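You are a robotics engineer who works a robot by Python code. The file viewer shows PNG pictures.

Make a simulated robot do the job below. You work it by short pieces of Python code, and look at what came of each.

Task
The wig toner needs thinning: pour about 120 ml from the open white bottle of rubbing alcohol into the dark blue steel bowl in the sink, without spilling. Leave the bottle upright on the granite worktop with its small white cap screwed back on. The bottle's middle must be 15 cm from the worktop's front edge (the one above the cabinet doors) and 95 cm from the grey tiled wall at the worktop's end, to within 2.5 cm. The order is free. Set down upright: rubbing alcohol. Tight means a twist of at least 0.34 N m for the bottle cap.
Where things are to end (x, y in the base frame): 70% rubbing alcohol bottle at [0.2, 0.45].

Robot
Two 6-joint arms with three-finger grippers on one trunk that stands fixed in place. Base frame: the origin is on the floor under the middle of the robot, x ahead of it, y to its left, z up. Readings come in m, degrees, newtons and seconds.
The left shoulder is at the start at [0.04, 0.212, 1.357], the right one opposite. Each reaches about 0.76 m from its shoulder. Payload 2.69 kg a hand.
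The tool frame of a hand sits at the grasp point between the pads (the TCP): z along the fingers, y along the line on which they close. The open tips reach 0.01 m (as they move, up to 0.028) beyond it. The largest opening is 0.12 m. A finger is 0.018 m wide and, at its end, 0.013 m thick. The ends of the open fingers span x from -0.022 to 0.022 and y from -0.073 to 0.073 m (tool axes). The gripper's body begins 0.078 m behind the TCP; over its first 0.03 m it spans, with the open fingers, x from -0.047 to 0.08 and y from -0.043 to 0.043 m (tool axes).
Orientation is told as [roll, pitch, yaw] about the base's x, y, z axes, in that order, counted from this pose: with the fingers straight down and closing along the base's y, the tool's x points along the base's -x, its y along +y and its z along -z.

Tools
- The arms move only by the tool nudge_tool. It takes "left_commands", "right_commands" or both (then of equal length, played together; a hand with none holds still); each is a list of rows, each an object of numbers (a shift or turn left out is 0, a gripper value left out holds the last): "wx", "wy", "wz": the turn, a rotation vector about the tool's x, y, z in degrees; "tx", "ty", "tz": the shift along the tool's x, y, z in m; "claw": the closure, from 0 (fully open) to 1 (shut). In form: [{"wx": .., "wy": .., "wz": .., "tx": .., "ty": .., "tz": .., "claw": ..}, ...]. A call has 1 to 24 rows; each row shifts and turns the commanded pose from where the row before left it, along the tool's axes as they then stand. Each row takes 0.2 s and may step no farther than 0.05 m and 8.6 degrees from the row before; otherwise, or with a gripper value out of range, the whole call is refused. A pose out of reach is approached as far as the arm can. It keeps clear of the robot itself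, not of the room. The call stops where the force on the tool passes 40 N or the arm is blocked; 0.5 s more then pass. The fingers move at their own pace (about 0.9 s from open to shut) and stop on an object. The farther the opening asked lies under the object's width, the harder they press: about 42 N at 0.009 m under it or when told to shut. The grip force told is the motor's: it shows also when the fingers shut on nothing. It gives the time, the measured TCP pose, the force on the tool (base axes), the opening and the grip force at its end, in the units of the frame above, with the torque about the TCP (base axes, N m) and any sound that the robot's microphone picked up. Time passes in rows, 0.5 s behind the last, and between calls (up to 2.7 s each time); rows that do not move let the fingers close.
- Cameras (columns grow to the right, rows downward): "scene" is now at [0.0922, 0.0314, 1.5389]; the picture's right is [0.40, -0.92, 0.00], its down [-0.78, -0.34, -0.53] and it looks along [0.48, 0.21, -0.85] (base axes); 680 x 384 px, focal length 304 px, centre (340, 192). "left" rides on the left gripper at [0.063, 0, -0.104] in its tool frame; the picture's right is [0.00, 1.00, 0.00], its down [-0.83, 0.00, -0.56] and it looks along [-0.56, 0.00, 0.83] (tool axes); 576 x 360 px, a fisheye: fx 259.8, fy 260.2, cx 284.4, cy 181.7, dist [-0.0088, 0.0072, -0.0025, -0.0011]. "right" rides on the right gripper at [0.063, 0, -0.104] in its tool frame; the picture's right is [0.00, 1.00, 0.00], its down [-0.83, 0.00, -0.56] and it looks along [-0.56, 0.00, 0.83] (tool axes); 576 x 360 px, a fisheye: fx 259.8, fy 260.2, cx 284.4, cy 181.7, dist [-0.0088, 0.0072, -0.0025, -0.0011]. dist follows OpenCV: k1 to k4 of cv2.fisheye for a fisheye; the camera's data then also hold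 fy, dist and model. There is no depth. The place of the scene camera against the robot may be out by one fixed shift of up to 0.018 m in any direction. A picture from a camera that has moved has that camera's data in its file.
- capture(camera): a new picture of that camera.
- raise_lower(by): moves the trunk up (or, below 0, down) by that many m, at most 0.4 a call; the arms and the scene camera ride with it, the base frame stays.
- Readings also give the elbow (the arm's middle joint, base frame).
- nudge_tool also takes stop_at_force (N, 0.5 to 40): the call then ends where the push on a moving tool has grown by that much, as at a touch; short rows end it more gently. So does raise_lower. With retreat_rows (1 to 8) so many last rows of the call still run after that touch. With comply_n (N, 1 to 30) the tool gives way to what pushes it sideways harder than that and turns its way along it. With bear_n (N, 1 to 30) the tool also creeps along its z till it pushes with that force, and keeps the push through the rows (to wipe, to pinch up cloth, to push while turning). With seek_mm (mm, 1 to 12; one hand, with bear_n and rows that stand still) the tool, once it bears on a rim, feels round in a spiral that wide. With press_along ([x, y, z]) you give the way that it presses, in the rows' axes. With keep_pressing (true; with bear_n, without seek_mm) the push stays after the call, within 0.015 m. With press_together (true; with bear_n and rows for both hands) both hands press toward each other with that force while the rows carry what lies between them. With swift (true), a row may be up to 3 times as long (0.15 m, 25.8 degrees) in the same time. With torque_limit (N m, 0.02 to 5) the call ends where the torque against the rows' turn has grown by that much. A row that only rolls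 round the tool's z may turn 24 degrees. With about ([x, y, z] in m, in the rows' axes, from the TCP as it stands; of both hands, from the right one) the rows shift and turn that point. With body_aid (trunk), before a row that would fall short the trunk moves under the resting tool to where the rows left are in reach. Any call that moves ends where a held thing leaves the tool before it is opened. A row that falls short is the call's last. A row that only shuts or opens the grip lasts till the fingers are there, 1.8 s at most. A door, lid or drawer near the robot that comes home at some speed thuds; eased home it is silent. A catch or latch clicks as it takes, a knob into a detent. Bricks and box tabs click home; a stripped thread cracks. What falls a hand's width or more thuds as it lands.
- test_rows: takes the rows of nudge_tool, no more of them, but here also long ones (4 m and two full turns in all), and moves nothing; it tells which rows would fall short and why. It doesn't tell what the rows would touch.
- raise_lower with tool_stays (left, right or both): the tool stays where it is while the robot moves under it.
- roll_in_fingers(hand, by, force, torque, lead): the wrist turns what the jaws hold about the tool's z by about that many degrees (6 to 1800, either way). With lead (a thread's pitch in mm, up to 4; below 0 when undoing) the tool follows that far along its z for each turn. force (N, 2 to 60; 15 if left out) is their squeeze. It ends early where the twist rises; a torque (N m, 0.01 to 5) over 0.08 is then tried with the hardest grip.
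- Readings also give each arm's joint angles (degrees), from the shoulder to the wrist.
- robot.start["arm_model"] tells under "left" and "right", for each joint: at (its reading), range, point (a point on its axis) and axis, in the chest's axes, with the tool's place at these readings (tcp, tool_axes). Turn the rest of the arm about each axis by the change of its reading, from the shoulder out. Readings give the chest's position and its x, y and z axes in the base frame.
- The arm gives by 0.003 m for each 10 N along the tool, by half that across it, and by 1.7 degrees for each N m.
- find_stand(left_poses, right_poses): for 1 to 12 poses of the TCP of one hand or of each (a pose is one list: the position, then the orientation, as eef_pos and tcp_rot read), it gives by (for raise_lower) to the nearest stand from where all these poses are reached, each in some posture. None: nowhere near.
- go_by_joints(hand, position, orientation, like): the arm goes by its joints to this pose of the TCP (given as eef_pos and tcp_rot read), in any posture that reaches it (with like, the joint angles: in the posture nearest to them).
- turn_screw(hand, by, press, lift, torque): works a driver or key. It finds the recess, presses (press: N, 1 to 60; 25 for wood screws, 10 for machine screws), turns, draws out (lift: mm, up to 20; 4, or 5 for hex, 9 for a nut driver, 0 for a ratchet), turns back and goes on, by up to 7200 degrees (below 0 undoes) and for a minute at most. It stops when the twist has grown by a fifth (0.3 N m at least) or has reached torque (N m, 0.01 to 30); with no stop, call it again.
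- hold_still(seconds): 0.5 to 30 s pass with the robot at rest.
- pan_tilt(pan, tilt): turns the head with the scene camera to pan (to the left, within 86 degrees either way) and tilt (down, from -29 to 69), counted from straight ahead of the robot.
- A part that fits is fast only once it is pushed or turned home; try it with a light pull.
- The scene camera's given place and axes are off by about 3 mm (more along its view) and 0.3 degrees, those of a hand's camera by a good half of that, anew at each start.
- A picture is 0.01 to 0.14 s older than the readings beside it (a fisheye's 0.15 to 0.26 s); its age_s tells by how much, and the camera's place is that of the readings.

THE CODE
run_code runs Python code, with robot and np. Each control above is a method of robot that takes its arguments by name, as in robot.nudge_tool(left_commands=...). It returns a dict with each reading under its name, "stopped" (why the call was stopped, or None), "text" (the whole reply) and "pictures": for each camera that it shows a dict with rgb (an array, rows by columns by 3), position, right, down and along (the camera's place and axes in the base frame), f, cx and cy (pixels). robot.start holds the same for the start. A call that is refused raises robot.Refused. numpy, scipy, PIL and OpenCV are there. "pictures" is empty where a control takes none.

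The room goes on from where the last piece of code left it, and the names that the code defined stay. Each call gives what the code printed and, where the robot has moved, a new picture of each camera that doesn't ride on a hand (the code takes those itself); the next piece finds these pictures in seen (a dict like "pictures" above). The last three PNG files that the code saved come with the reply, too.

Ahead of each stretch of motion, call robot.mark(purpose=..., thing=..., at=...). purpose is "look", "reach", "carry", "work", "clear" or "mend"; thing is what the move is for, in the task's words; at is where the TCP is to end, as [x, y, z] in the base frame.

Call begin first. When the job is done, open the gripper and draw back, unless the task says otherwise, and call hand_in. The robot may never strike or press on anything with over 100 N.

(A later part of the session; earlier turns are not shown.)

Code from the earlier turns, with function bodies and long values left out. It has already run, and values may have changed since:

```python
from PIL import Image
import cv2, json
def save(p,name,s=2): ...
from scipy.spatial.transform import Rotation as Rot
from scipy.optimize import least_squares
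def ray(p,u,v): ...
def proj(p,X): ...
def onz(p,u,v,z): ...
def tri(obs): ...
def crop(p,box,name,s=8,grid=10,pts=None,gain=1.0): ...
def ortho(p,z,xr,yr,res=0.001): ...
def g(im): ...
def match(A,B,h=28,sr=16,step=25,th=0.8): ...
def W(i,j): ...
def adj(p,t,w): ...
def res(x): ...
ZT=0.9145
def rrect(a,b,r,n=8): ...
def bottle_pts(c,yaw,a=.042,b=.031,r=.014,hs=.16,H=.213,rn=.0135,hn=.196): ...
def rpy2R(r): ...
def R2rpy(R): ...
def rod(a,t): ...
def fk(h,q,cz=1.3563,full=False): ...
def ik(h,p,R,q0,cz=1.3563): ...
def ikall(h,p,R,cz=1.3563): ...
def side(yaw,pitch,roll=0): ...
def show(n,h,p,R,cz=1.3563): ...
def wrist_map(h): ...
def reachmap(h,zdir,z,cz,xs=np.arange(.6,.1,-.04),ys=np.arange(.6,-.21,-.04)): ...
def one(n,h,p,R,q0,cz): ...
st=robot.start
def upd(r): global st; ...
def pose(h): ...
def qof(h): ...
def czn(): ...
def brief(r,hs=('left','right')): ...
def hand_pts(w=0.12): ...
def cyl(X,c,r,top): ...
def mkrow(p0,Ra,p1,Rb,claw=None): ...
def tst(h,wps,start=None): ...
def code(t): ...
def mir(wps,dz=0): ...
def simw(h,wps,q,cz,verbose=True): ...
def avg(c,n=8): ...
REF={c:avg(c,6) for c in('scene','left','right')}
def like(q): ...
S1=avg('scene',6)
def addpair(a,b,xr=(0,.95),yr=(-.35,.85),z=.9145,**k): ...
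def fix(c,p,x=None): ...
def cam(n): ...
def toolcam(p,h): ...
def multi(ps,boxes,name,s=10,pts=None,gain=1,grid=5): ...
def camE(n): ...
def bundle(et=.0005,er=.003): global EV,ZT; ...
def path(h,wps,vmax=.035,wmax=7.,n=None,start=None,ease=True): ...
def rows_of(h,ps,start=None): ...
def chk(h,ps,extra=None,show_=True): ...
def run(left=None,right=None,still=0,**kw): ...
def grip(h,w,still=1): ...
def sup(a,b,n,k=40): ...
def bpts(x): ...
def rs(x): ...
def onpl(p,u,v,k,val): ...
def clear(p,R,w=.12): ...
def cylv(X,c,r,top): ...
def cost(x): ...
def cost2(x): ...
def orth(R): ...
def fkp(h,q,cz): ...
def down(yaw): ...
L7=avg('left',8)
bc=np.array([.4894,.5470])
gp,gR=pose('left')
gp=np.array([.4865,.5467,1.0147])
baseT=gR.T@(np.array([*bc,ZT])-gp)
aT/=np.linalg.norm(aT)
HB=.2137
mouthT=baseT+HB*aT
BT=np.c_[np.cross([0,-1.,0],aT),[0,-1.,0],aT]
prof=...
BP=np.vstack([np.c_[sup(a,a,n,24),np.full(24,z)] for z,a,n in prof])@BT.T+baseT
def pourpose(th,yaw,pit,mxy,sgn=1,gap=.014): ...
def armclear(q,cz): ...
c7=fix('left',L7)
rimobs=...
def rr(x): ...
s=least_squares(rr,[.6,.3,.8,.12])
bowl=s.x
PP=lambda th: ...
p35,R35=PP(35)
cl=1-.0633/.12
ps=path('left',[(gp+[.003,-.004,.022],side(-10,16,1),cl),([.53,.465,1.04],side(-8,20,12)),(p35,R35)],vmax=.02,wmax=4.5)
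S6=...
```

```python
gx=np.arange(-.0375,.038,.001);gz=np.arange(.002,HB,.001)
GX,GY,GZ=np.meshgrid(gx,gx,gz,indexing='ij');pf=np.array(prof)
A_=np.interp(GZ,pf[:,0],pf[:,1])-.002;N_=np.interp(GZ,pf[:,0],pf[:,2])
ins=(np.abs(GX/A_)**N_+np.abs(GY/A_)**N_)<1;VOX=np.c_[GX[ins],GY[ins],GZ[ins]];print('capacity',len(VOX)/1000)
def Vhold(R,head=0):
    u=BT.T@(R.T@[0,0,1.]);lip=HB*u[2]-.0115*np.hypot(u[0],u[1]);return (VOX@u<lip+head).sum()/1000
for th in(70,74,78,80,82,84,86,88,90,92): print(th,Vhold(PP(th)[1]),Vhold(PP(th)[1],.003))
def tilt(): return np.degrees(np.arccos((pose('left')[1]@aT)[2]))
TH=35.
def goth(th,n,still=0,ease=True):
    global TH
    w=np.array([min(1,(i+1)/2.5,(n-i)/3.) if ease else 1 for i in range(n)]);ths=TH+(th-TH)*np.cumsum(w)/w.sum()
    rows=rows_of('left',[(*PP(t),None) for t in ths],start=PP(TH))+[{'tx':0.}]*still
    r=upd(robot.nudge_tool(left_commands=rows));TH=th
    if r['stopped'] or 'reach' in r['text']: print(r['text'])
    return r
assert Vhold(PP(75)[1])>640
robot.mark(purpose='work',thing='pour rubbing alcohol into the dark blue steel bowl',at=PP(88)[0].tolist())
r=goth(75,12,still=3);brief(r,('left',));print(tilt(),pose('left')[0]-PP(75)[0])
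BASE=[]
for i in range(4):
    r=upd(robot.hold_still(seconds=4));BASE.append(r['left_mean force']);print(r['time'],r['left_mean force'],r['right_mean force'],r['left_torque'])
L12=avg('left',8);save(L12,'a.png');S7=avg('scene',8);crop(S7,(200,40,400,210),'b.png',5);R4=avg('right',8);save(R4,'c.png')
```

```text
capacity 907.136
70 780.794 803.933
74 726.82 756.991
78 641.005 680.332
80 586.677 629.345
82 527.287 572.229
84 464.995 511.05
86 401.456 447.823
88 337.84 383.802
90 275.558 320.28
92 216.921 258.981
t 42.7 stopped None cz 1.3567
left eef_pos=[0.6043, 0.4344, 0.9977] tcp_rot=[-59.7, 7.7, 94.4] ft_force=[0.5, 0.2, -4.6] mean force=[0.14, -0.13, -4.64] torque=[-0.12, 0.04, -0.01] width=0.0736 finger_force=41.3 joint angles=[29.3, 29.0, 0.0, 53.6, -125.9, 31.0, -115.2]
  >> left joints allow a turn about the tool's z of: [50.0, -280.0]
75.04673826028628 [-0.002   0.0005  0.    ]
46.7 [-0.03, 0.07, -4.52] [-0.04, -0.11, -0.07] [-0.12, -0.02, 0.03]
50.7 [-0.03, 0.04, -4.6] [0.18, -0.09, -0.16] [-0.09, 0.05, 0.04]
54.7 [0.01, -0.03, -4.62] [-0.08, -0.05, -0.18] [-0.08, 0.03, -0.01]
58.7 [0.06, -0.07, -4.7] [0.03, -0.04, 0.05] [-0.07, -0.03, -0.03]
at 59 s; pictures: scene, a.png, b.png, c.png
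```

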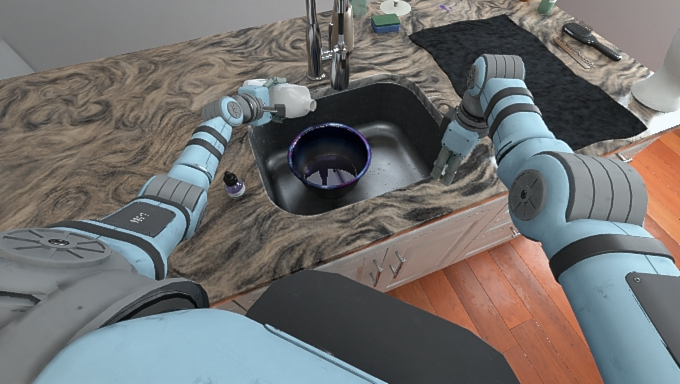

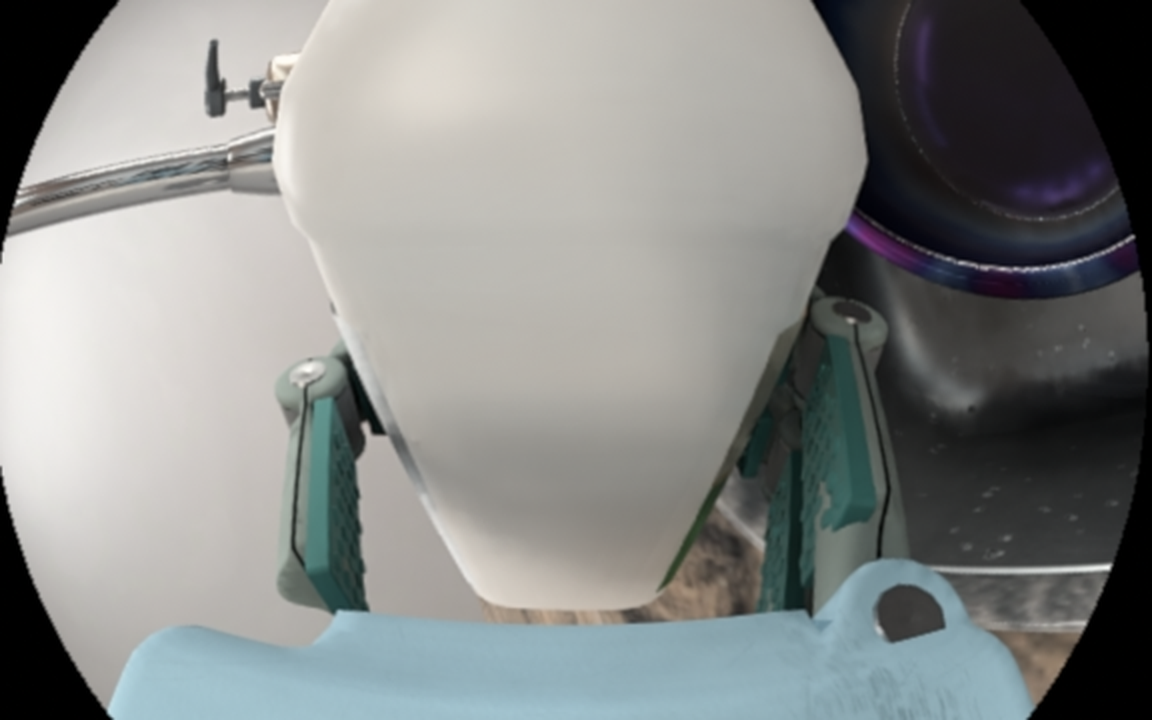

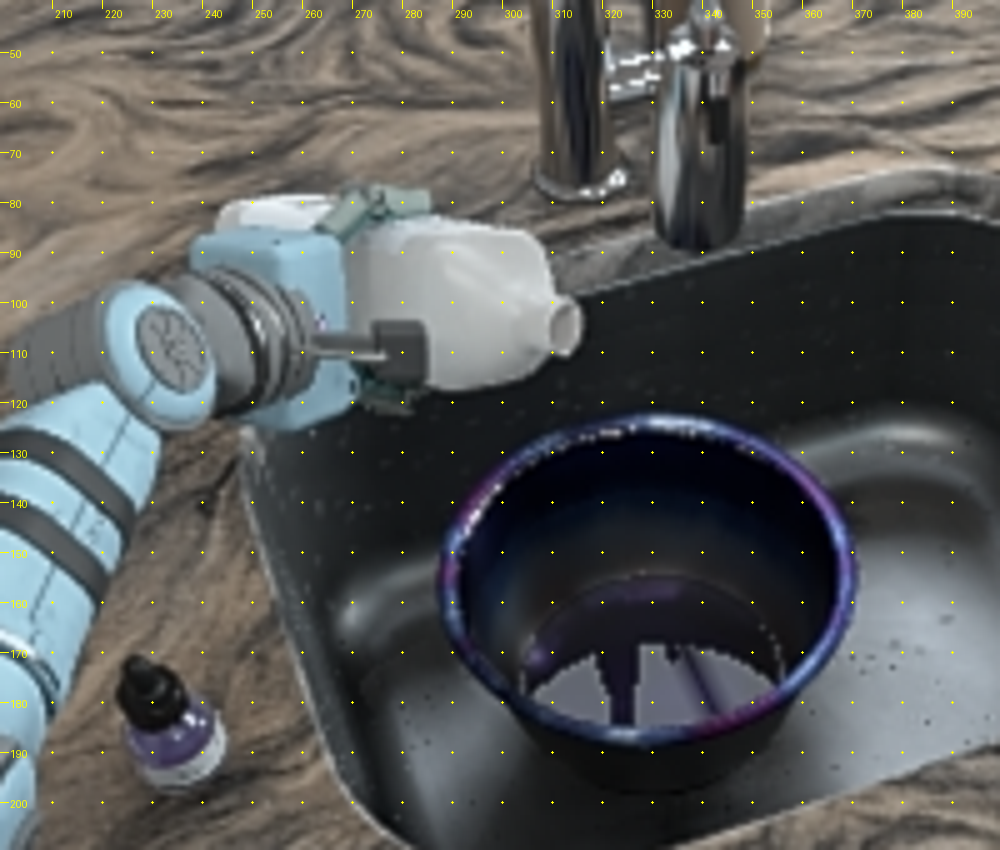

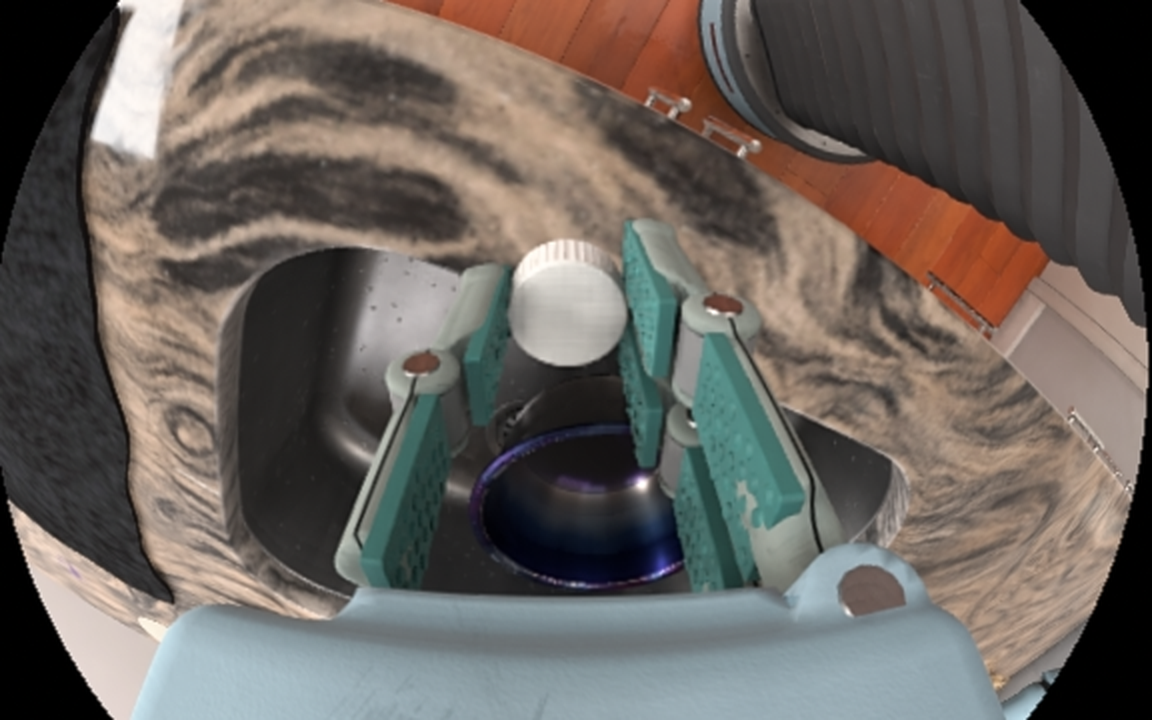

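```python
W0=4.625;NPML=.87*9.81e-3
rng=np.random.default_rng(0);NP_=60000
pt0=rng.normal(84,3.5,NP_).clip(75.5,100);pk=rng.normal(30,5,NP_);pq=np.exp(rng.uniform(np.log(1.5),np.log(60),NP_));pm=rng.uniform(1,2.5,NP_);pb=rng.normal(W0,.03,NP_)
pv=np.zeros(NP_);lw=np.zeros(NP_)
def flow(th,v): return pq*(np.maximum(pk*(th-pt0)-v,0)/50)**pm
def adv(th,dt):
    global pv
    n=max(1,int(np.ceil(dt/.1)));m=0
    for _ in range(n): pv=pv+np.minimum(flow(th,pv),120)*dt/n;m=m+pv/n
    return m
def wts(): w=np.exp(lw-lw.max());return w/w.sum()
LOG=[];IM=[]
def cycle(th,n,hold):
    global lw,tlast
    if th!=TH:
        old=TH;r=goth(th,n,ease=n>3)
        dt=min(r['time']-tlast,.2*n+.8);adv(old,min(dt,.25+.1*n));adv(th,max(dt-.25-.1*n,.01));tlast=r['time']
        lw+=-.5*((-r['left_ft_force'][2]-(pb-pv*NPML))/.55)**2
        if r['stopped']: raise RuntimeError(r['stopped'])
    r=upd(robot.hold_still(seconds=hold));m=adv(TH,r['time']-tlast);tlast=r['time']
    lw+=-.5*((-r['left_mean force'][2]-(pb-m*NPML))/(.5/np.sqrt(10*hold)))**2
    w=wts();v=w@pv;sd=np.sqrt(w@(pv-v)**2);q=w@flow(TH,pv)
    IM.append((robot.capture(camera='scene')['pictures']['scene'],robot.capture(camera='left')['pictures']['left']))
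    LOG.append((r['time'],TH,tilt(),-r['left_mean force'][2],v,sd,q));print('t %.1f th %.1f/%.1f W %.2f  v %.0f+-%.0f q %.1f'%LOG[-1])
    return v,sd,q
tlast=st['time']
try:
    v,sd,q=cycle(81.,5,1.)
    for it in range(40):
        rem=118-(v+.5*q)
        if rem<.35*q or rem<1: break
        qd=np.clip(rem/4,6,12);w=wts();d=0
        if q<.8*qd:
            for d in(.9,.7,.5,.35):
                if w@flow(TH+d,pv+1.0*q)<=qd: break
        if TH+d>97: break
        v,sd,q=cycle(TH+d,1,float(np.clip(rem/max(q,1)-(.7 if d else 0),.5,1.)))
finally:
    r=goth(75,5,still=2)
AFT=[]
for i in range(4):
    r=upd(robot.hold_still(seconds=4));AFT.append(r['left_mean force']);print(r['time'],r['left_mean force'],r['left_torque'])
dW=W0+np.mean(AFT,0)[2];print('poured N',dW,'ml',dW/NPML)
L13=avg('left',8);S8=avg('scene',8)
def sheet(ims,name,cols=5,s=2):
    ims=list(ims)+[np.zeros_like(ims[0])]*(-len(ims)%cols)
    a=np.vstack([np.hstack(ims[i:i+cols]) for i in range(0,len(ims),cols)]);Image.fromarray(a).resize((a.shape[1]*s,a.shape[0]*s),Image.BICUBIC).save(name)
sheet([a['rgb'][90:205,275:380] for a,b in IM]+[S8['rgb'][90:205,275:380]],'a.png',5,3)
multi([L12,L13],[(420,0,576,170)]*2,'b.png',4,gain=1.8,grid=10)
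```

```text
t 61.1 th 81.0/81.2 W 4.36  v 7+-15 q 2.5
t 62.7 th 81.9/82.0 W 4.61  v 3+-8 q 1.0
t 64.3 th 82.8/83.1 W 4.93  v 1+-3 q 0.4
t 66.1 th 83.7/83.7 W 4.69  v 1+-4 q 0.6
t 67.8 th 84.6/84.7 W 4.45  v 6+-10 q 1.9
t 69.8 th 85.5/85.7 W 4.72  v 3+-7 q 1.0
t 71.8 th 86.4/86.7 W 4.34  v 15+-15 q 3.4
t 73.7 th 87.3/87.2 W 4.31  v 32+-18 q 6.1
t 75.8 th 88.0/88.1 W 4.42  v 34+-19 q 5.2
t 77.8 th 88.9/89.2 W 4.09  v 65+-14 q 7.7
t 79.7 th 89.6/89.9 W 3.74  v 94+-12 q 8.2
t 81.1 th 89.6/89.9 W 3.82  v 102+-11 q 5.5
t 82.5 th 89.6/89.9 W 3.82  v 106+-10 q 3.9
t 84.7 th 90.0/90.0 W 3.50  v 121+-10 q 4.4
90.7 [-0.1, 0.03, -3.46] [-0.08, 0.02, 0.05]
94.7 [-0.13, 0.11, -3.39] [-0.09, 0.03, 0.0]
98.7 [-0.03, 0.13, -3.44] [-0.09, 0.02, -0.01]
102.7 [0.17, -0.03, -3.53] [-0.09, 0.05, 0.01]
poured N 1.1700000000000004 ml 137.08741959295588
at 103 s; pictures: scene, a.png, b.png
```

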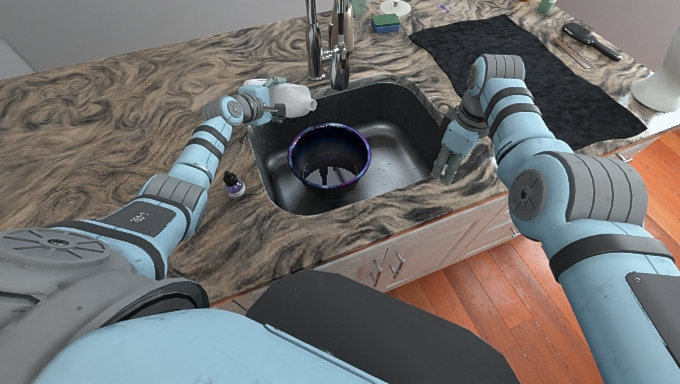

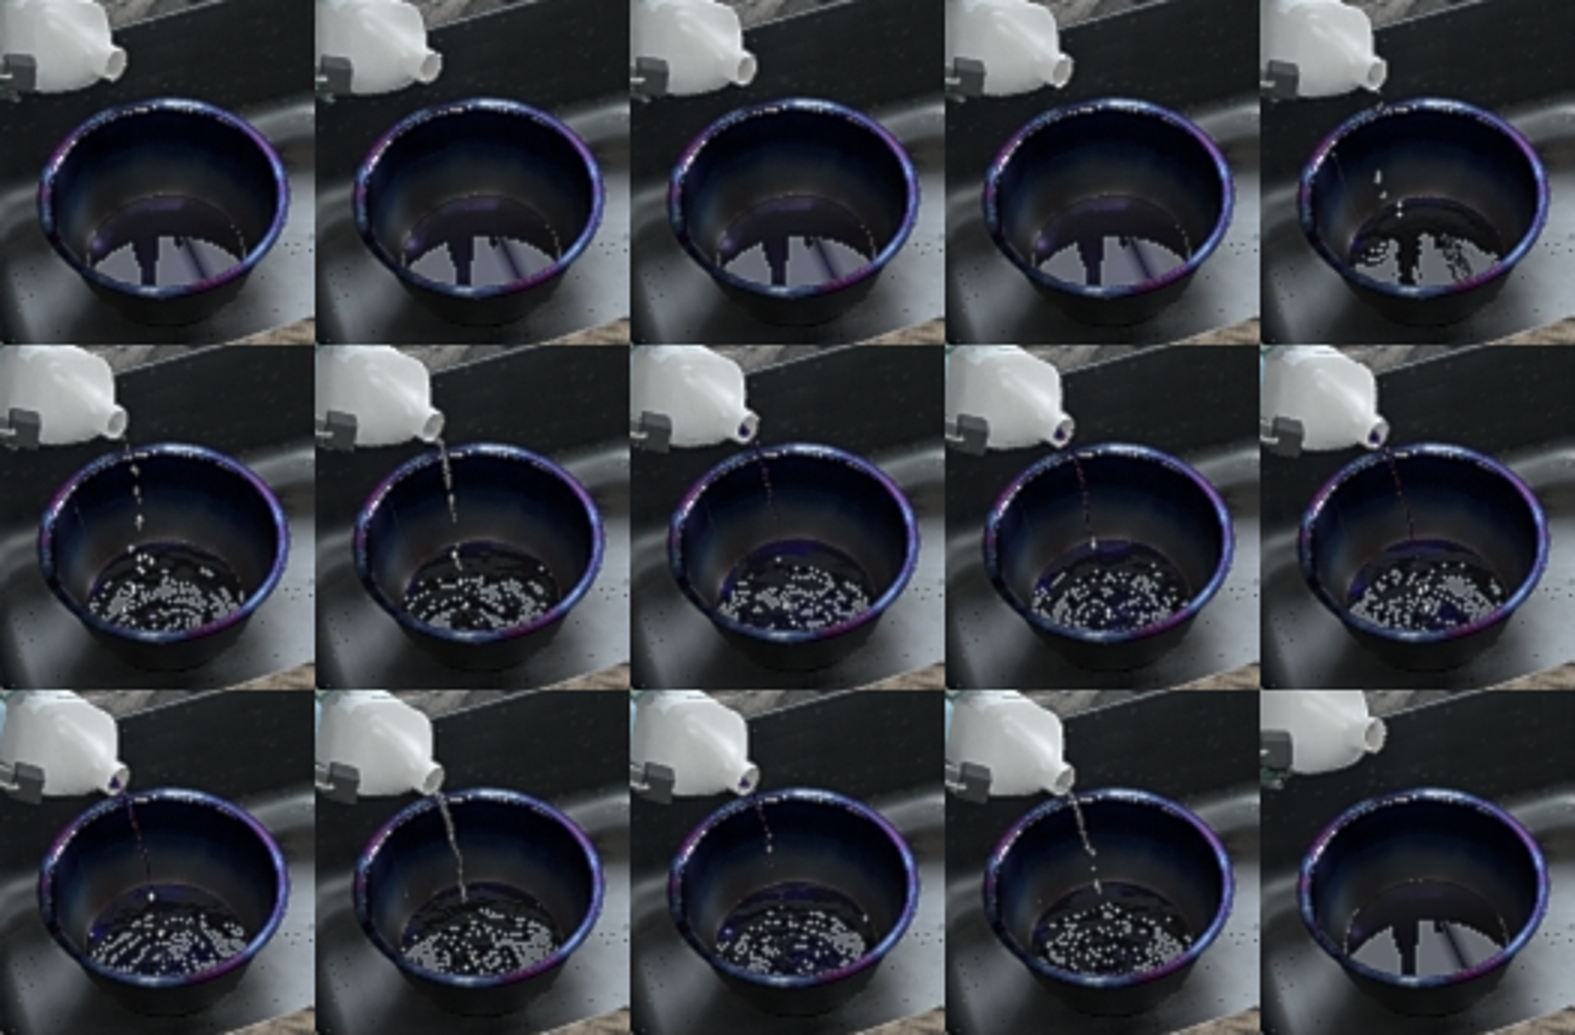

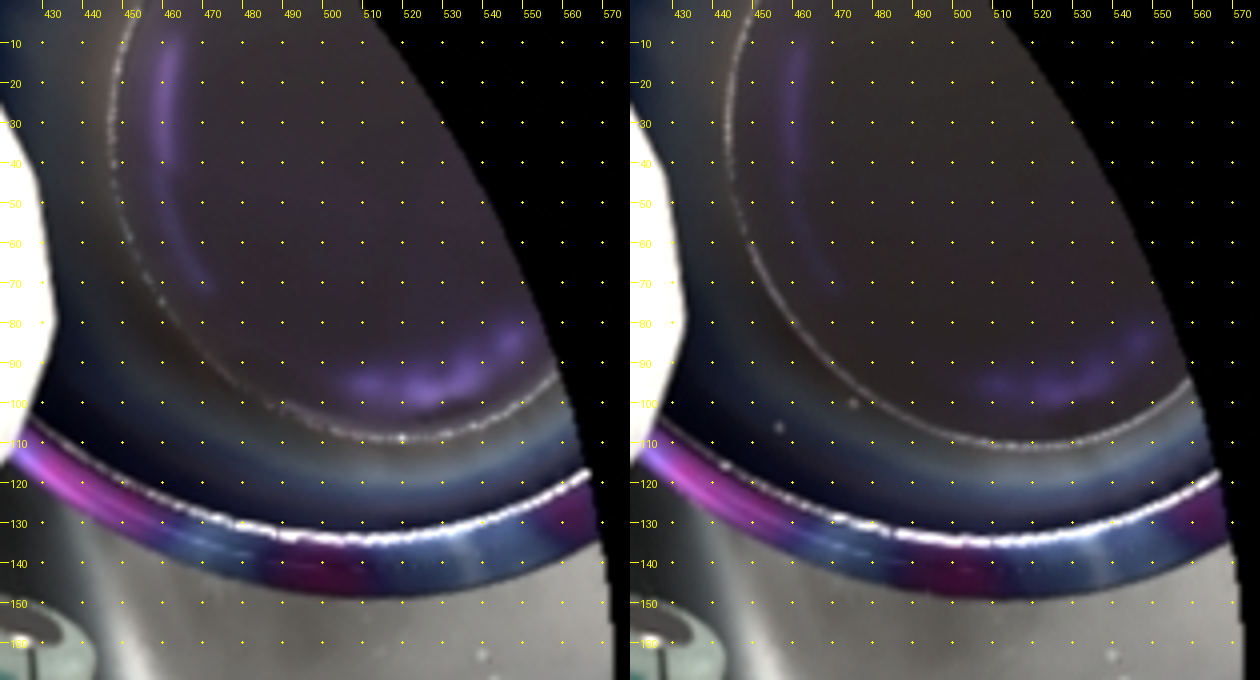

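```python
sheet([np.clip(b['rgb'][0:220,400:576]*1.7,0,255).astype(np.uint8) for a,b in IM[3:]]+[np.clip(L13['rgb'][0:220,400:576]*1.7,0,255).astype(np.uint8)],'a.png',4,2)
def dif(a,b,k=5): return np.clip(128+k*(a['f32']*b['f32'].mean()/a['f32'].mean()-b['f32']),0,255).astype(np.uint8)
sheet([dif(L13,L12)[:,330:],dif(S8,S7)[:360,200:446]],'b.png',2,3)
from scipy.ndimage import map_coordinates
def ringscore(c,p,z,r,ang):
    X=np.stack([bowl[0]+r*np.cos(ang),bowl[1]+r*np.sin(ang),np.full_like(ang,z)],-1);uv=proj(c,X)
    a=p['hp'];ok=(uv[:,0]>2)&(uv[:,1]>2)&(uv[:,0]<a.shape[1]-22)
    return np.clip(map_coordinates(a,[uv[ok,1],uv[ok,0]],order=3),-6,12).mean()
for p in(L7,L12,L13,S7,S8):
    a=p['f32'].mean(2).astype(np.float32);p['hp']=cv2.GaussianBlur(a,(0,0),.5)-cv2.GaussianBlur(a,(0,0),2)
def ridge(c,p,z,r0,angs,dr=.007):
    out=[]
    for t in angs:
        rs_=np.linspace(r0-dr,r0+dr,57);uv=proj(c,np.stack([bowl[0]+rs_*np.cos(t),bowl[1]+rs_*np.sin(t),np.full(57,z)],-1))
        if uv.min()<3 or uv[:,0].max()>552: continue
        v=map_coordinates(p['hp'],[uv[:,1],uv[:,0]],order=1)
        if v.max()>3 and 2<v.argmax()<54: out.append(uv[v.argmax()])
    return out
obsA=[(fix('left',L12),[(447.3,32),(452.5,2),(520,108.7),(556,94.5),(490,102),(456,68.5)]),(c7,[(184,65),(241,120.7),(291,55),(235,10)]),(fix('scene',S7),[(328,154.3),(304,175),(356,172)])]
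obsB=[(fix('left',L13),[(443.8,32),(449,2),(519,111),(557,96.5),(490,106),(453,68.5)])]
def fitc(obs,c=None):
    f=lambda x:np.array([np.linalg.norm(onz(p,u,v,x[0])[:2]-(x[2:] if c is None else c))-x[1] for p,l in obs for u,v in l]+([] if c is not None else list(x[2:]-bowl[:2])))
    s=least_squares(f,[.72,.08]+([] if c is not None else list(bowl[:2])));return s.x,np.round(s.fun*1000,1)
print(fitc(obsA));print(fitc(obsA[:1],bowl[:2]),fitc(obsB,bowl[:2]))
multi([S7,S8],[(295,145,365,190)]*2,'c.png',10,gain=2.2)
```

```text
(array([0.7093, 0.0889, 0.6137, 0.2962]), array([-1.2,  0.9,  1.4,  1.4,  1.5,  0.6, -2.4,  0.6, -0.2, -1.5,  0.5, -0.6, -1. , -0.6,  0.7]))
(array([0.7045, 0.0909]), array([-1.4,  1. , -0. , -0.1,  0.4,  0.1])) (array([0.7118, 0.0938]), array([-0.7,  0.2, -0.4, -1.2,  1.9,  0.1]))
at 103 s; pictures: a.png, b.png, c.png
```

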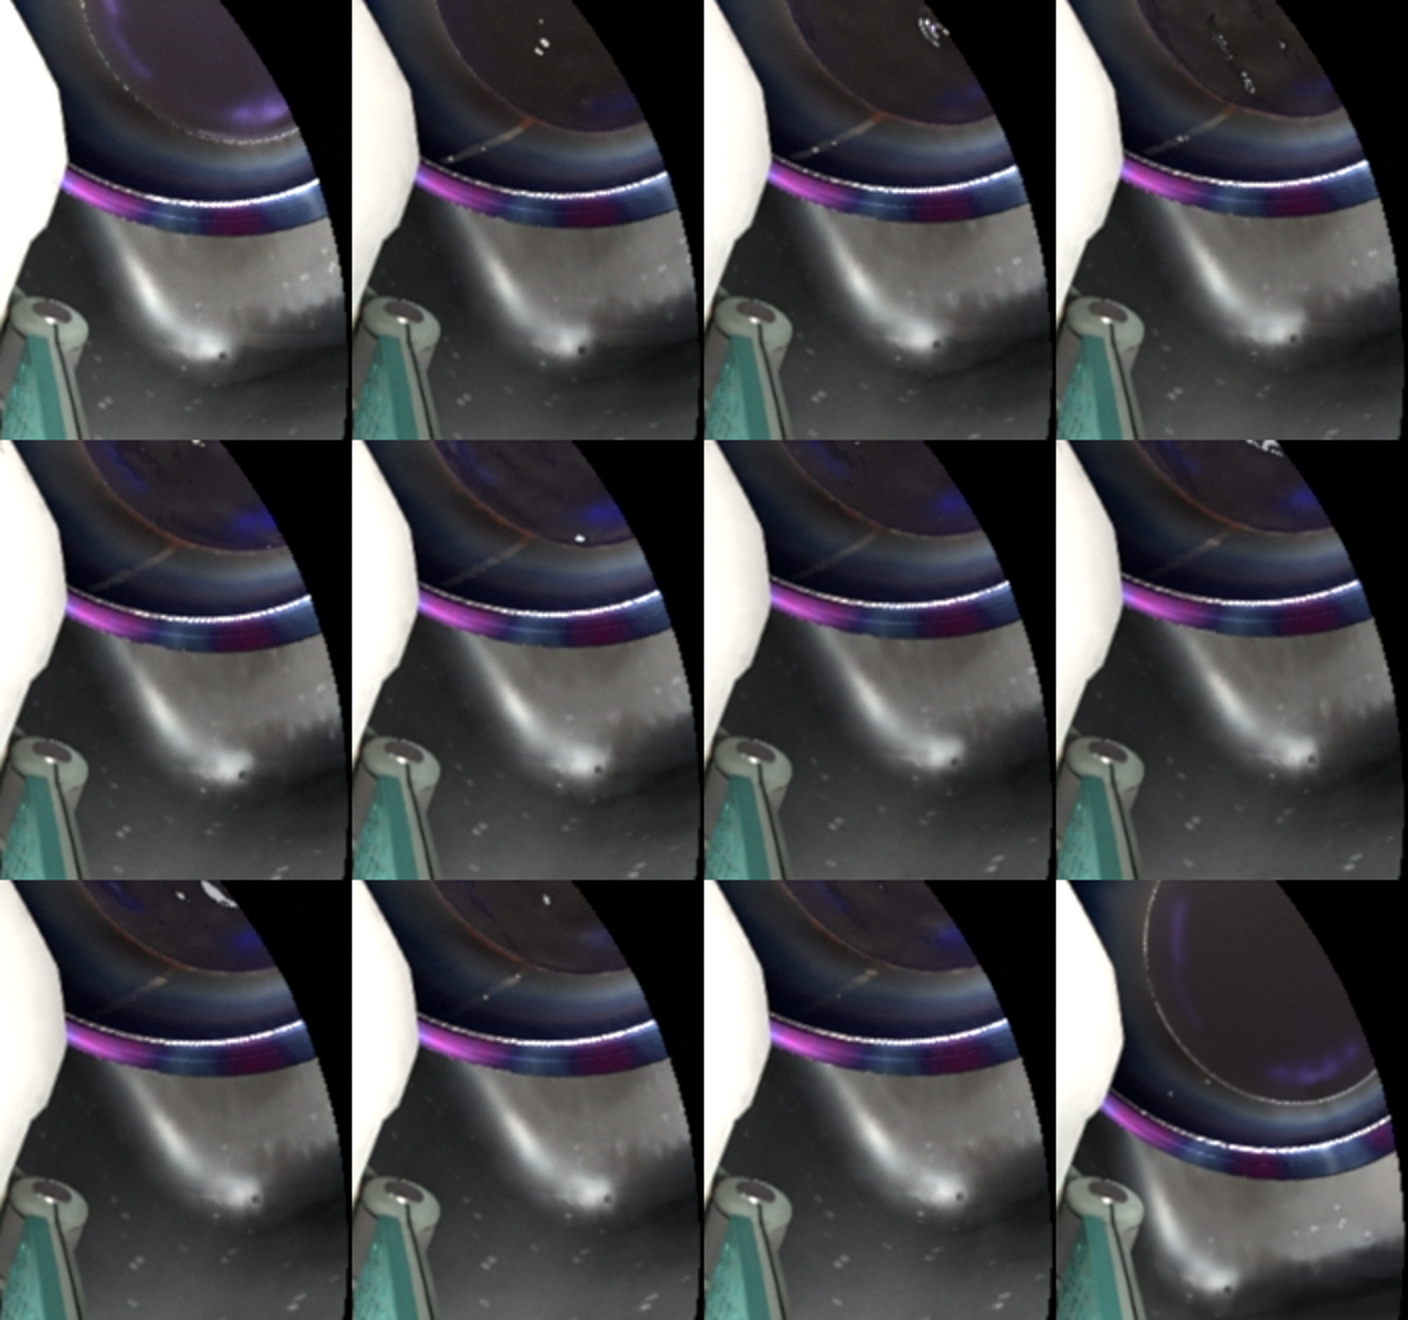

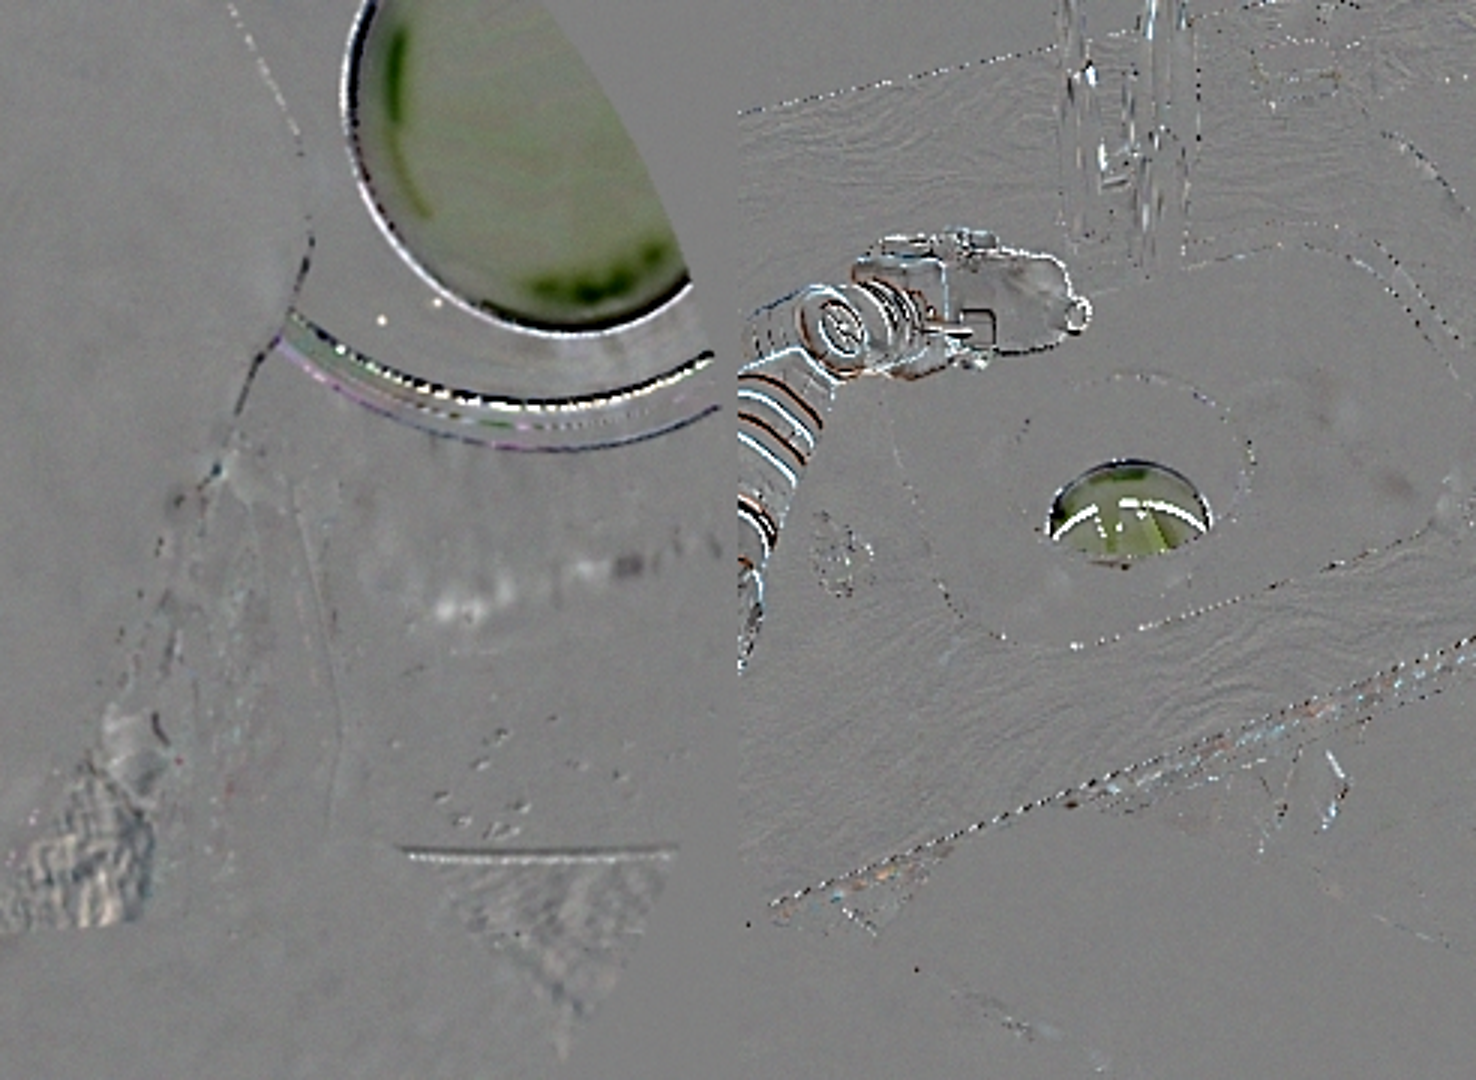

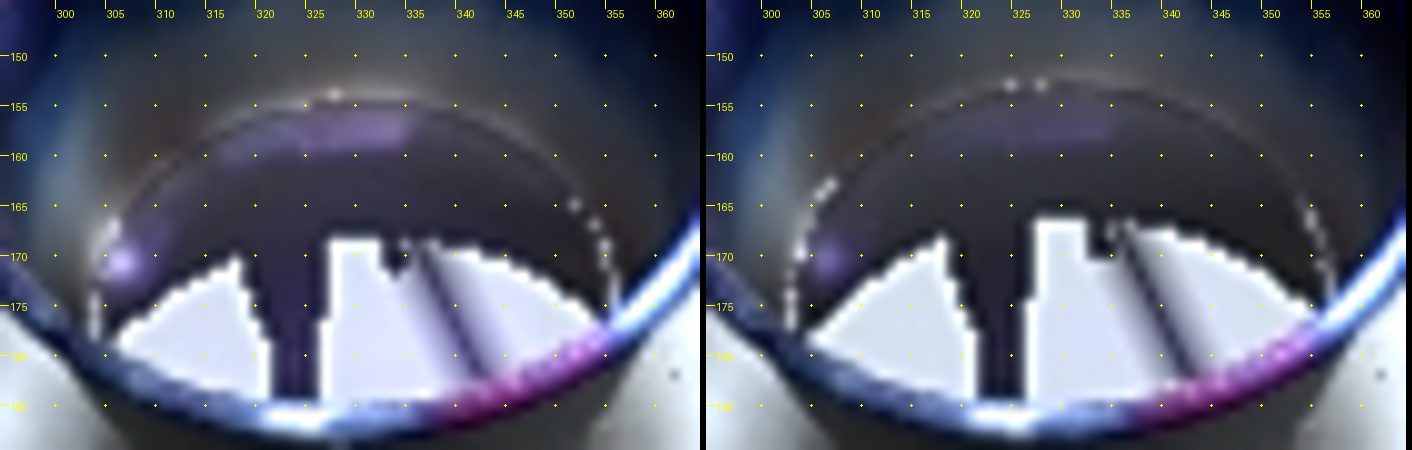

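```python
def edge(p):
    a=(p['f32'][...,1]);out=[]
    for u in list(range(308,318))+list(range(329,332))+list(range(341,353)):
        col=a[160:183,u];lo=col[:4].mean();i=np.argmax(col>(lo+col.max())/2);t=((lo+col[i+1:i+3].mean())/2-col[i-1])/(col[i]-col[i-1]);out.append((u,160+i-1+t))
    return np.array(out)
lev={}
for n,p in(('S0',REF['scene']),('S1',S1),('S6',S6),('S7',S7),('S8',S8)):
    e=edge(p);c=fix('scene',p)
    s=least_squares(lambda z:[np.linalg.norm(onz(c,u,v,z[0])[:2]-bowl[:2])-.122 for u,v in e],[.6]);lev[n]=(s.x[0]+.829)/2;print(n,e[:,1].mean(),c['position'],lev[n])
dh=lev['S8']-np.mean([lev[k] for k in('S0','S1','S6','S7')]);print(dh,np.pi*.09**2*dh*1e6)
```

```text
S0 171.77082614047916 [0.0878 0.0319 1.5489] 0.7051778394090555
S1 171.89363020471046 [0.0877 0.0318 1.5494] 0.704924265167441
S6 171.97581174727642 [0.0888 0.0327 1.5501] 0.705046343998569
S7 171.9756263757892 [0.0889 0.0328 1.5501] 0.7050330074551696
S8 170.21411281927263 [0.0886 0.0326 1.5501] 0.7107422115810658
0.005696847573506969 144.96711333295767
at 103 s; pictures: none, as the robot has not moved
```

```python
for z in(1.19,1.145):
    print(z)
    for x in(.548,.544,.54,.536,.532): print(x,''.join(code(tst('right',[([.54,-.03,1.15],down(120)),([x,y,z],down(175))])) for y in(-.02,-.03,-.04)),np.round(ik('right',np.array([x,-.03,z]),down(175),np.array([80,-20,30,-5,-108,-155.]),czn())[0],1))
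cs=np.array([.539,-.03]);Rs_=side(-60,15)
Rs_=Rot.align_vectors([[0,0,1]],[Rs_@aT])[0].as_matrix()@Rs_
pS=np.r_[cs,ZT]-Rs_@baseT;print(pS)
psL=path('left',[pourpose(38,-12,24,(.58,.30)),([.548,.22,1.036],side(-38,16,5)),([.539,.03,1.031],side(-58,15)),(pS+[0,0,.005],Rs_)],vmax=.03,wmax=6.5,start=PP(75))
psR=path('right',[([.539,-.03,1.165],down(125)),([*cs,1.192],down(178))],vmax=.025,wmax=7.5)
chk('left',psL,lambda p,R,c:'low %.3f tap %.3f tilt %.0f mouth %s'%((BP@R.T+p)[:,2].min()-ZT,cyl(BP@R.T+p,(.68,.291),.021,1.4),np.degrees(np.arccos(min(1,(R@aT)[2]))),np.round(p+R@mouthT,3)))
chk('right',psR)
psRx=psR+[psR[-1]]*(len(psL)-len(psR))
print(robot.test_rows(left_commands=rows_of('left',psL),right_commands=rows_of('right',psRx))['text'])
```

```text
1.19
0.548 r 25 r 18 r  7  [  90.3  -19.7   12.     0.1 -101.3 -155.3]
0.544 r 16 r  4   ok  [  90.3  -19.9   12.     0.1 -101.8 -155.1]
0.54   ok   ok   ok  [  90.3  -20.    12.     0.1 -102.4 -155. ]
0.536   ok   ok   ok  [  84.1  -20.5   25.2   -2.2 -109.7 -155.4]
0.532   ok   ok   ok  [  81.3  -20.8   31.    -3.3 -112.9 -155.7]
1.145
0.548 r  9 r  4   ok  [  85.2  -19.8   12.    -1.6  -96.8 -155.5]
0.544 r  4   ok   ok  [  85.2  -20.    12.    -1.6  -97.4 -155.3]
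0.54   ok   ok   ok  [  80.   -20.4   22.9   -3.6 -103.6 -155.8]
0.536   ok   ok   ok  [  76.8  -20.7   29.5   -4.8 -107.2 -156.2]
0.532   ok   ok   ok  [  74.6  -21.1   34.2   -5.8 -109.7 -156.6]
[ 0.5376 -0.0276  1.0147]
0 [0.6055 0.4328 1.0003] [  30.   29.   54. -125.   31. -113.]  low 0.014 tap 0.057 tilt 73 mouth [0.593 0.325 1.033]
1 [0.6035 0.4293 1.0057] [  28.   30.   56. -125.   32. -107.]  low 0.014 tap 0.056 tilt 68 mouth [0.594 0.324 1.047]
2 [0.6006 0.4222 1.0122] [  27.   30.   59. -124.   33. -100.]  low 0.014 tap 0.054 tilt 62 mouth [0.594 0.322 1.064]
3 [0.5972 0.4122 1.0183] [  25.   30.   63. -123.   34.  -93.]  low 0.014 tap 0.052 tilt 56 mouth [0.592 0.317 1.08 ]
4 [0.5932 0.3999 1.0236] [  24.   31.   66. -121.   34.  -87.]  low 0.014 tap 0.049 tilt 50 mouth [0.589 0.312 1.095]
5 [0.5888 0.3855 1.0277] [  22.   31.   69. -119.   35.  -83.]  low 0.015 tap 0.047 tilt 44 mouth [0.585 0.306 1.109]
6 [0.584  0.3699 1.0303] [  20.   30.   71. -116.   35.  -79.]  low 0.014 tap 0.046 tilt 38 mouth [0.58  0.3   1.119]
7 [0.5785 0.3523 1.0319] [  19.   30.   73. -111.   35.  -77.]  low 0.013 tap 0.045 tilt 32 mouth [0.574 0.292 1.128]
8 [0.5725 0.3326 1.0331] [  17.   29.   74. -107.   37.  -76.]  low 0.012 tap 0.047 tilt 26 mouth [0.567 0.283 1.135]
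9 [0.5663 0.311  1.0341] [  17.   29.   75. -102.   38.  -75.]  low 0.013 tap 0.050 tilt 20 mouth [0.561 0.272 1.14 ]
10 [0.5599 0.2867 1.0349] [ 16.  27.  76. -98.  41. -74.]  low 0.014 tap 0.049 tilt 14 mouth [0.555 0.259 1.145]
11 [0.5537 0.2589 1.0356] [ 16.  25.  77. -95.  43. -74.]  low 0.017 tap 0.052 tilt 9 mouth [0.55  0.241 1.147]
12 [0.5491 0.2305 1.036 ] [ 16.  23.  77. -95.  46. -73.]  low 0.018 tap 0.071 tilt 6 mouth [0.547 0.219 1.149]
13 [0.5466 0.2017 1.036 ] [ 17.  20.  78. -98.  49. -72.]  low 0.019 tap 0.091 tilt 4 mouth [0.545 0.192 1.149]
14 [0.5447 0.1729 1.0357] [  18.   17.   78. -100.   52.  -72.]  low 0.019 tap 0.115 tilt 3 mouth [0.544 0.165 1.149]
15 [0.5432 0.1441 1.0352] [  19.   14.   77. -102.   54.  -72.]  low 0.019 tap 0.137 tilt 2 mouth [0.543 0.138 1.148]
16 [0.5419 0.1153 1.0345] [  21.   10.   75. -104.   57.  -73.]  low 0.019 tap 0.159 tilt 2 mouth [0.542 0.11  1.148]
17 [0.5408 0.0865 1.0335] [  22.    7.   73. -105.   59.  -75.]  low 0.018 tap 0.183 tilt 1 mouth [0.542 0.082 1.147]
18 [0.5399 0.0577 1.0324] [  23.    3.   71. -107.   60.  -76.]  low 0.017 tap 0.208 tilt 0 mouth [0.541 0.055 1.146]
19 [0.539  0.0289 1.0309] [  24.   -0.   69. -110.   60.  -77.]  low 0.016 tap 0.232 tilt 0 mouth [0.541 0.026 1.144]
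20 [0.5382 0.0005 1.0265] [  25.   -4.   66. -112.   59.  -79.]  low 0.012 tap 0.257 tilt 0 mouth [ 0.54  -0.002  1.14 ]
21 [ 0.5378 -0.0182  1.022 ] [  26.   -6.   64. -113.   58.  -81.]  low 0.007 tap 0.274 tilt 0 mouth [ 0.539 -0.021  1.135]
22 [ 0.5376 -0.0276  1.0197] [  26.   -7.   62. -114.   58.  -82.]  low 0.005 tap 0.283 tilt 0 mouth [ 0.539 -0.03   1.133]
left 23 rows; err 0.0000 dq 7 [  26.   -7.   62. -114.   58.  -82.] every row is in reach
0 [ 0.5322 -0.0246  1.0431] [ 71. -21.  16.  -6. -89. -53.]  
1 [ 0.5333 -0.0255  1.0616] [ 70. -21.  23.  -7. -94. -59.]  
2 [ 0.5347 -0.0266  1.0836] [ 71. -21.  26.  -6. -98. -67.]  
3 [ 0.5359 -0.0276  1.104 ] [  73.  -21.   27.   -6. -101.  -74.]  
4 [ 0.537  -0.0284  1.1224] [  75.  -21.   27.   -5. -103.  -81.]  
5 [ 0.5379 -0.0292  1.1383] [  78.  -21.   26.   -4. -105.  -88.]  
6 [ 0.5386 -0.0297  1.1514] [  80.  -20.   25.   -4. -105.  -95.]  
7 [ 0.5389 -0.03    1.1612] [  81.  -20.   24.   -3. -106. -102.]  
8 [ 0.539  -0.03    1.1677] [  83.  -20.   23.   -3. -106. -109.]  
9 [ 0.539  -0.03    1.1733] [  84.  -20.   22.   -2. -106. -116.]  
10 [ 0.539  -0.03    1.1784] [  85.  -20.   21.   -2. -106. -123.]  
11 [ 0.539  -0.03    1.1829] [  86.  -20.   20.   -2. -106. -130.]  
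12 [ 0.539  -0.03    1.1867] [  87.  -20.   19.   -1. -106. -137.]  
13 [ 0.539  -0.03    1.1895] [  87.  -20.   18.   -1. -106. -144.]  
14 [ 0.539  -0.03    1.1914] [  93.  -20.    7.    1. -100. -151.]  
15 [ 0.539  -0.03    1.1919] [  93.  -20.    7.    1. -100. -156.]  
16 [ 0.539 -0.03   1.192] [  93.  -20.    7.    1. -100. -158.]  
right 17 rows; err 0.0000 dq 11 [  93.  -20.    7.    1. -100. -158.] every row is in reach
every row is in reach
at 103 s; pictures: scene
```

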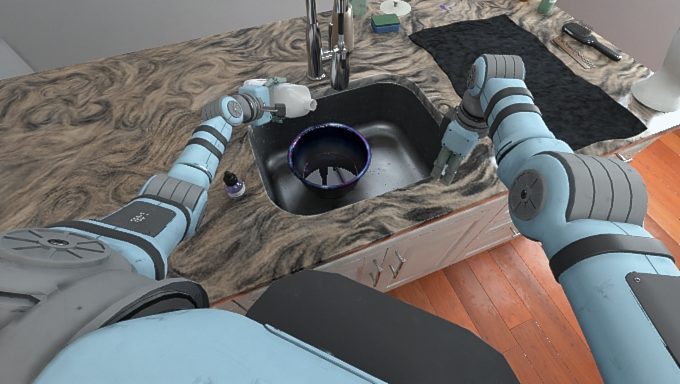

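```python
cs=np.array([.536,-.03]);pS=np.r_[cs,ZT]-Rs_@baseT
psL=path('left',[pourpose(38,-12,24,(.575,.30)),([.545,.22,1.036],side(-38,16,5)),([.537,.03,1.031],side(-58,15)),(pS+[0,0,.004],Rs_)],vmax=.03,wmax=6.5)
psR=path('right',[([.535,-.03,1.165],down(125)),([*cs,1.192],down(178))],vmax=.025,wmax=7.5)
psRx=psR+[psR[-1]]*(len(psL)-len(psR))
t=robot.test_rows(left_commands=rows_of('left',psL),right_commands=rows_of('right',psRx))['text'];print(t,len(psL))
if t.startswith('every'):
    robot.mark(purpose='carry',thing='bottle of rubbing alcohol',at=pS.tolist())
    r=run(left=psL,right=psR)
    if not r['stopped']:
        p,R=pose('left');d=R.T@[0,0,-(p[2]-pS[2]+.0012)/4]
        r=robot.nudge_tool(left_commands=[dict(tx=d[0],ty=d[1],tz=d[2])]*4+[{'tx':0.}]*3,stop_at_force=4.);brief(r)
R5=avg('right',4);save(R5,'a.png');S9=avg('scene',6);crop(S9,(400,70,540,200),'b.png',7);L14=avg('left',3);save(L14,'c.png')
```

```text
every row is in reach 23
left miss mm [ 1.8021 -0.7285 -1.1965] deg [ 0.2391 -0.0122  0.083 ]
right miss mm [-1.8 -0.8 -0.3] deg [-0.1964  0.1069  0.0002]
t 108.4 stopped None cz 1.3572
left eef_pos=[0.5364, -0.0283, 1.0175] tcp_rot=[-0.5, 74.9, 119.6] ft_force=[0.0, -1.0, -3.4] torque=[-0.01, -0.02, 0.01] width=0.0736 finger_force=41.1 joint angles=[25.7, -7.5, 0.0, 62.7, -113.9, 57.2, -81.9]
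right eef_pos=[0.5342, -0.0308, 1.1917] tcp_rot=[0.2, -0.1, 178.0] ft_force=[0.1, 0.9, -0.6] torque=[-0.06, 0.07, 0.02] width=0.0309 finger_force=24.9 joint angles=[83.4, -20.5, 0.0, 27.3, -2.6, -111.2, -158.6]
  >> left joints allow a turn about the tool's z of: [90.0, -250.0]
  >> right joints allow a turn about the tool's z of: [330.0, -10.0]
t 109.6 stopped stopped in row 4 (left hand): the force on the tool changed by as much as was asked; the commanded pose now lies on the row's line, as far along as the tool got cz 1.3572
left eef_pos=[0.5355, -0.0281, 1.0145] tcp_rot=[0.0, 74.8, 120.2] ft_force=[0.0, -1.0, -2.3] torque=[-0.03, 0.06, -0.03] width=0.0736 finger_force=41.0 joint angles=[25.8, -7.5, 0.0, 62.3, -113.7, 57.2, -82.1]
right eef_pos=[0.5344, -0.0307, 1.1916] tcp_rot=[0.1, -0.1, 178.0] ft_force=[-0.7, -0.6, -0.3] torque=[-0.01, 0.0, -0.01] width=0.0309 finger_force=24.8 joint angles=[83.4, -20.6, 0.0, 27.2, -2.6, -111.1, -158.5]
  >> left joints allow a turn about the tool's z of: [90.0, -250.0]
  >> stopped in row 4 (left hand): the force on the tool changed by as much as was asked; the commanded pose now lies on the row's line, as far along as the tool got
at 110 s; pictures: scene, a.png, b.png, c.png
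```

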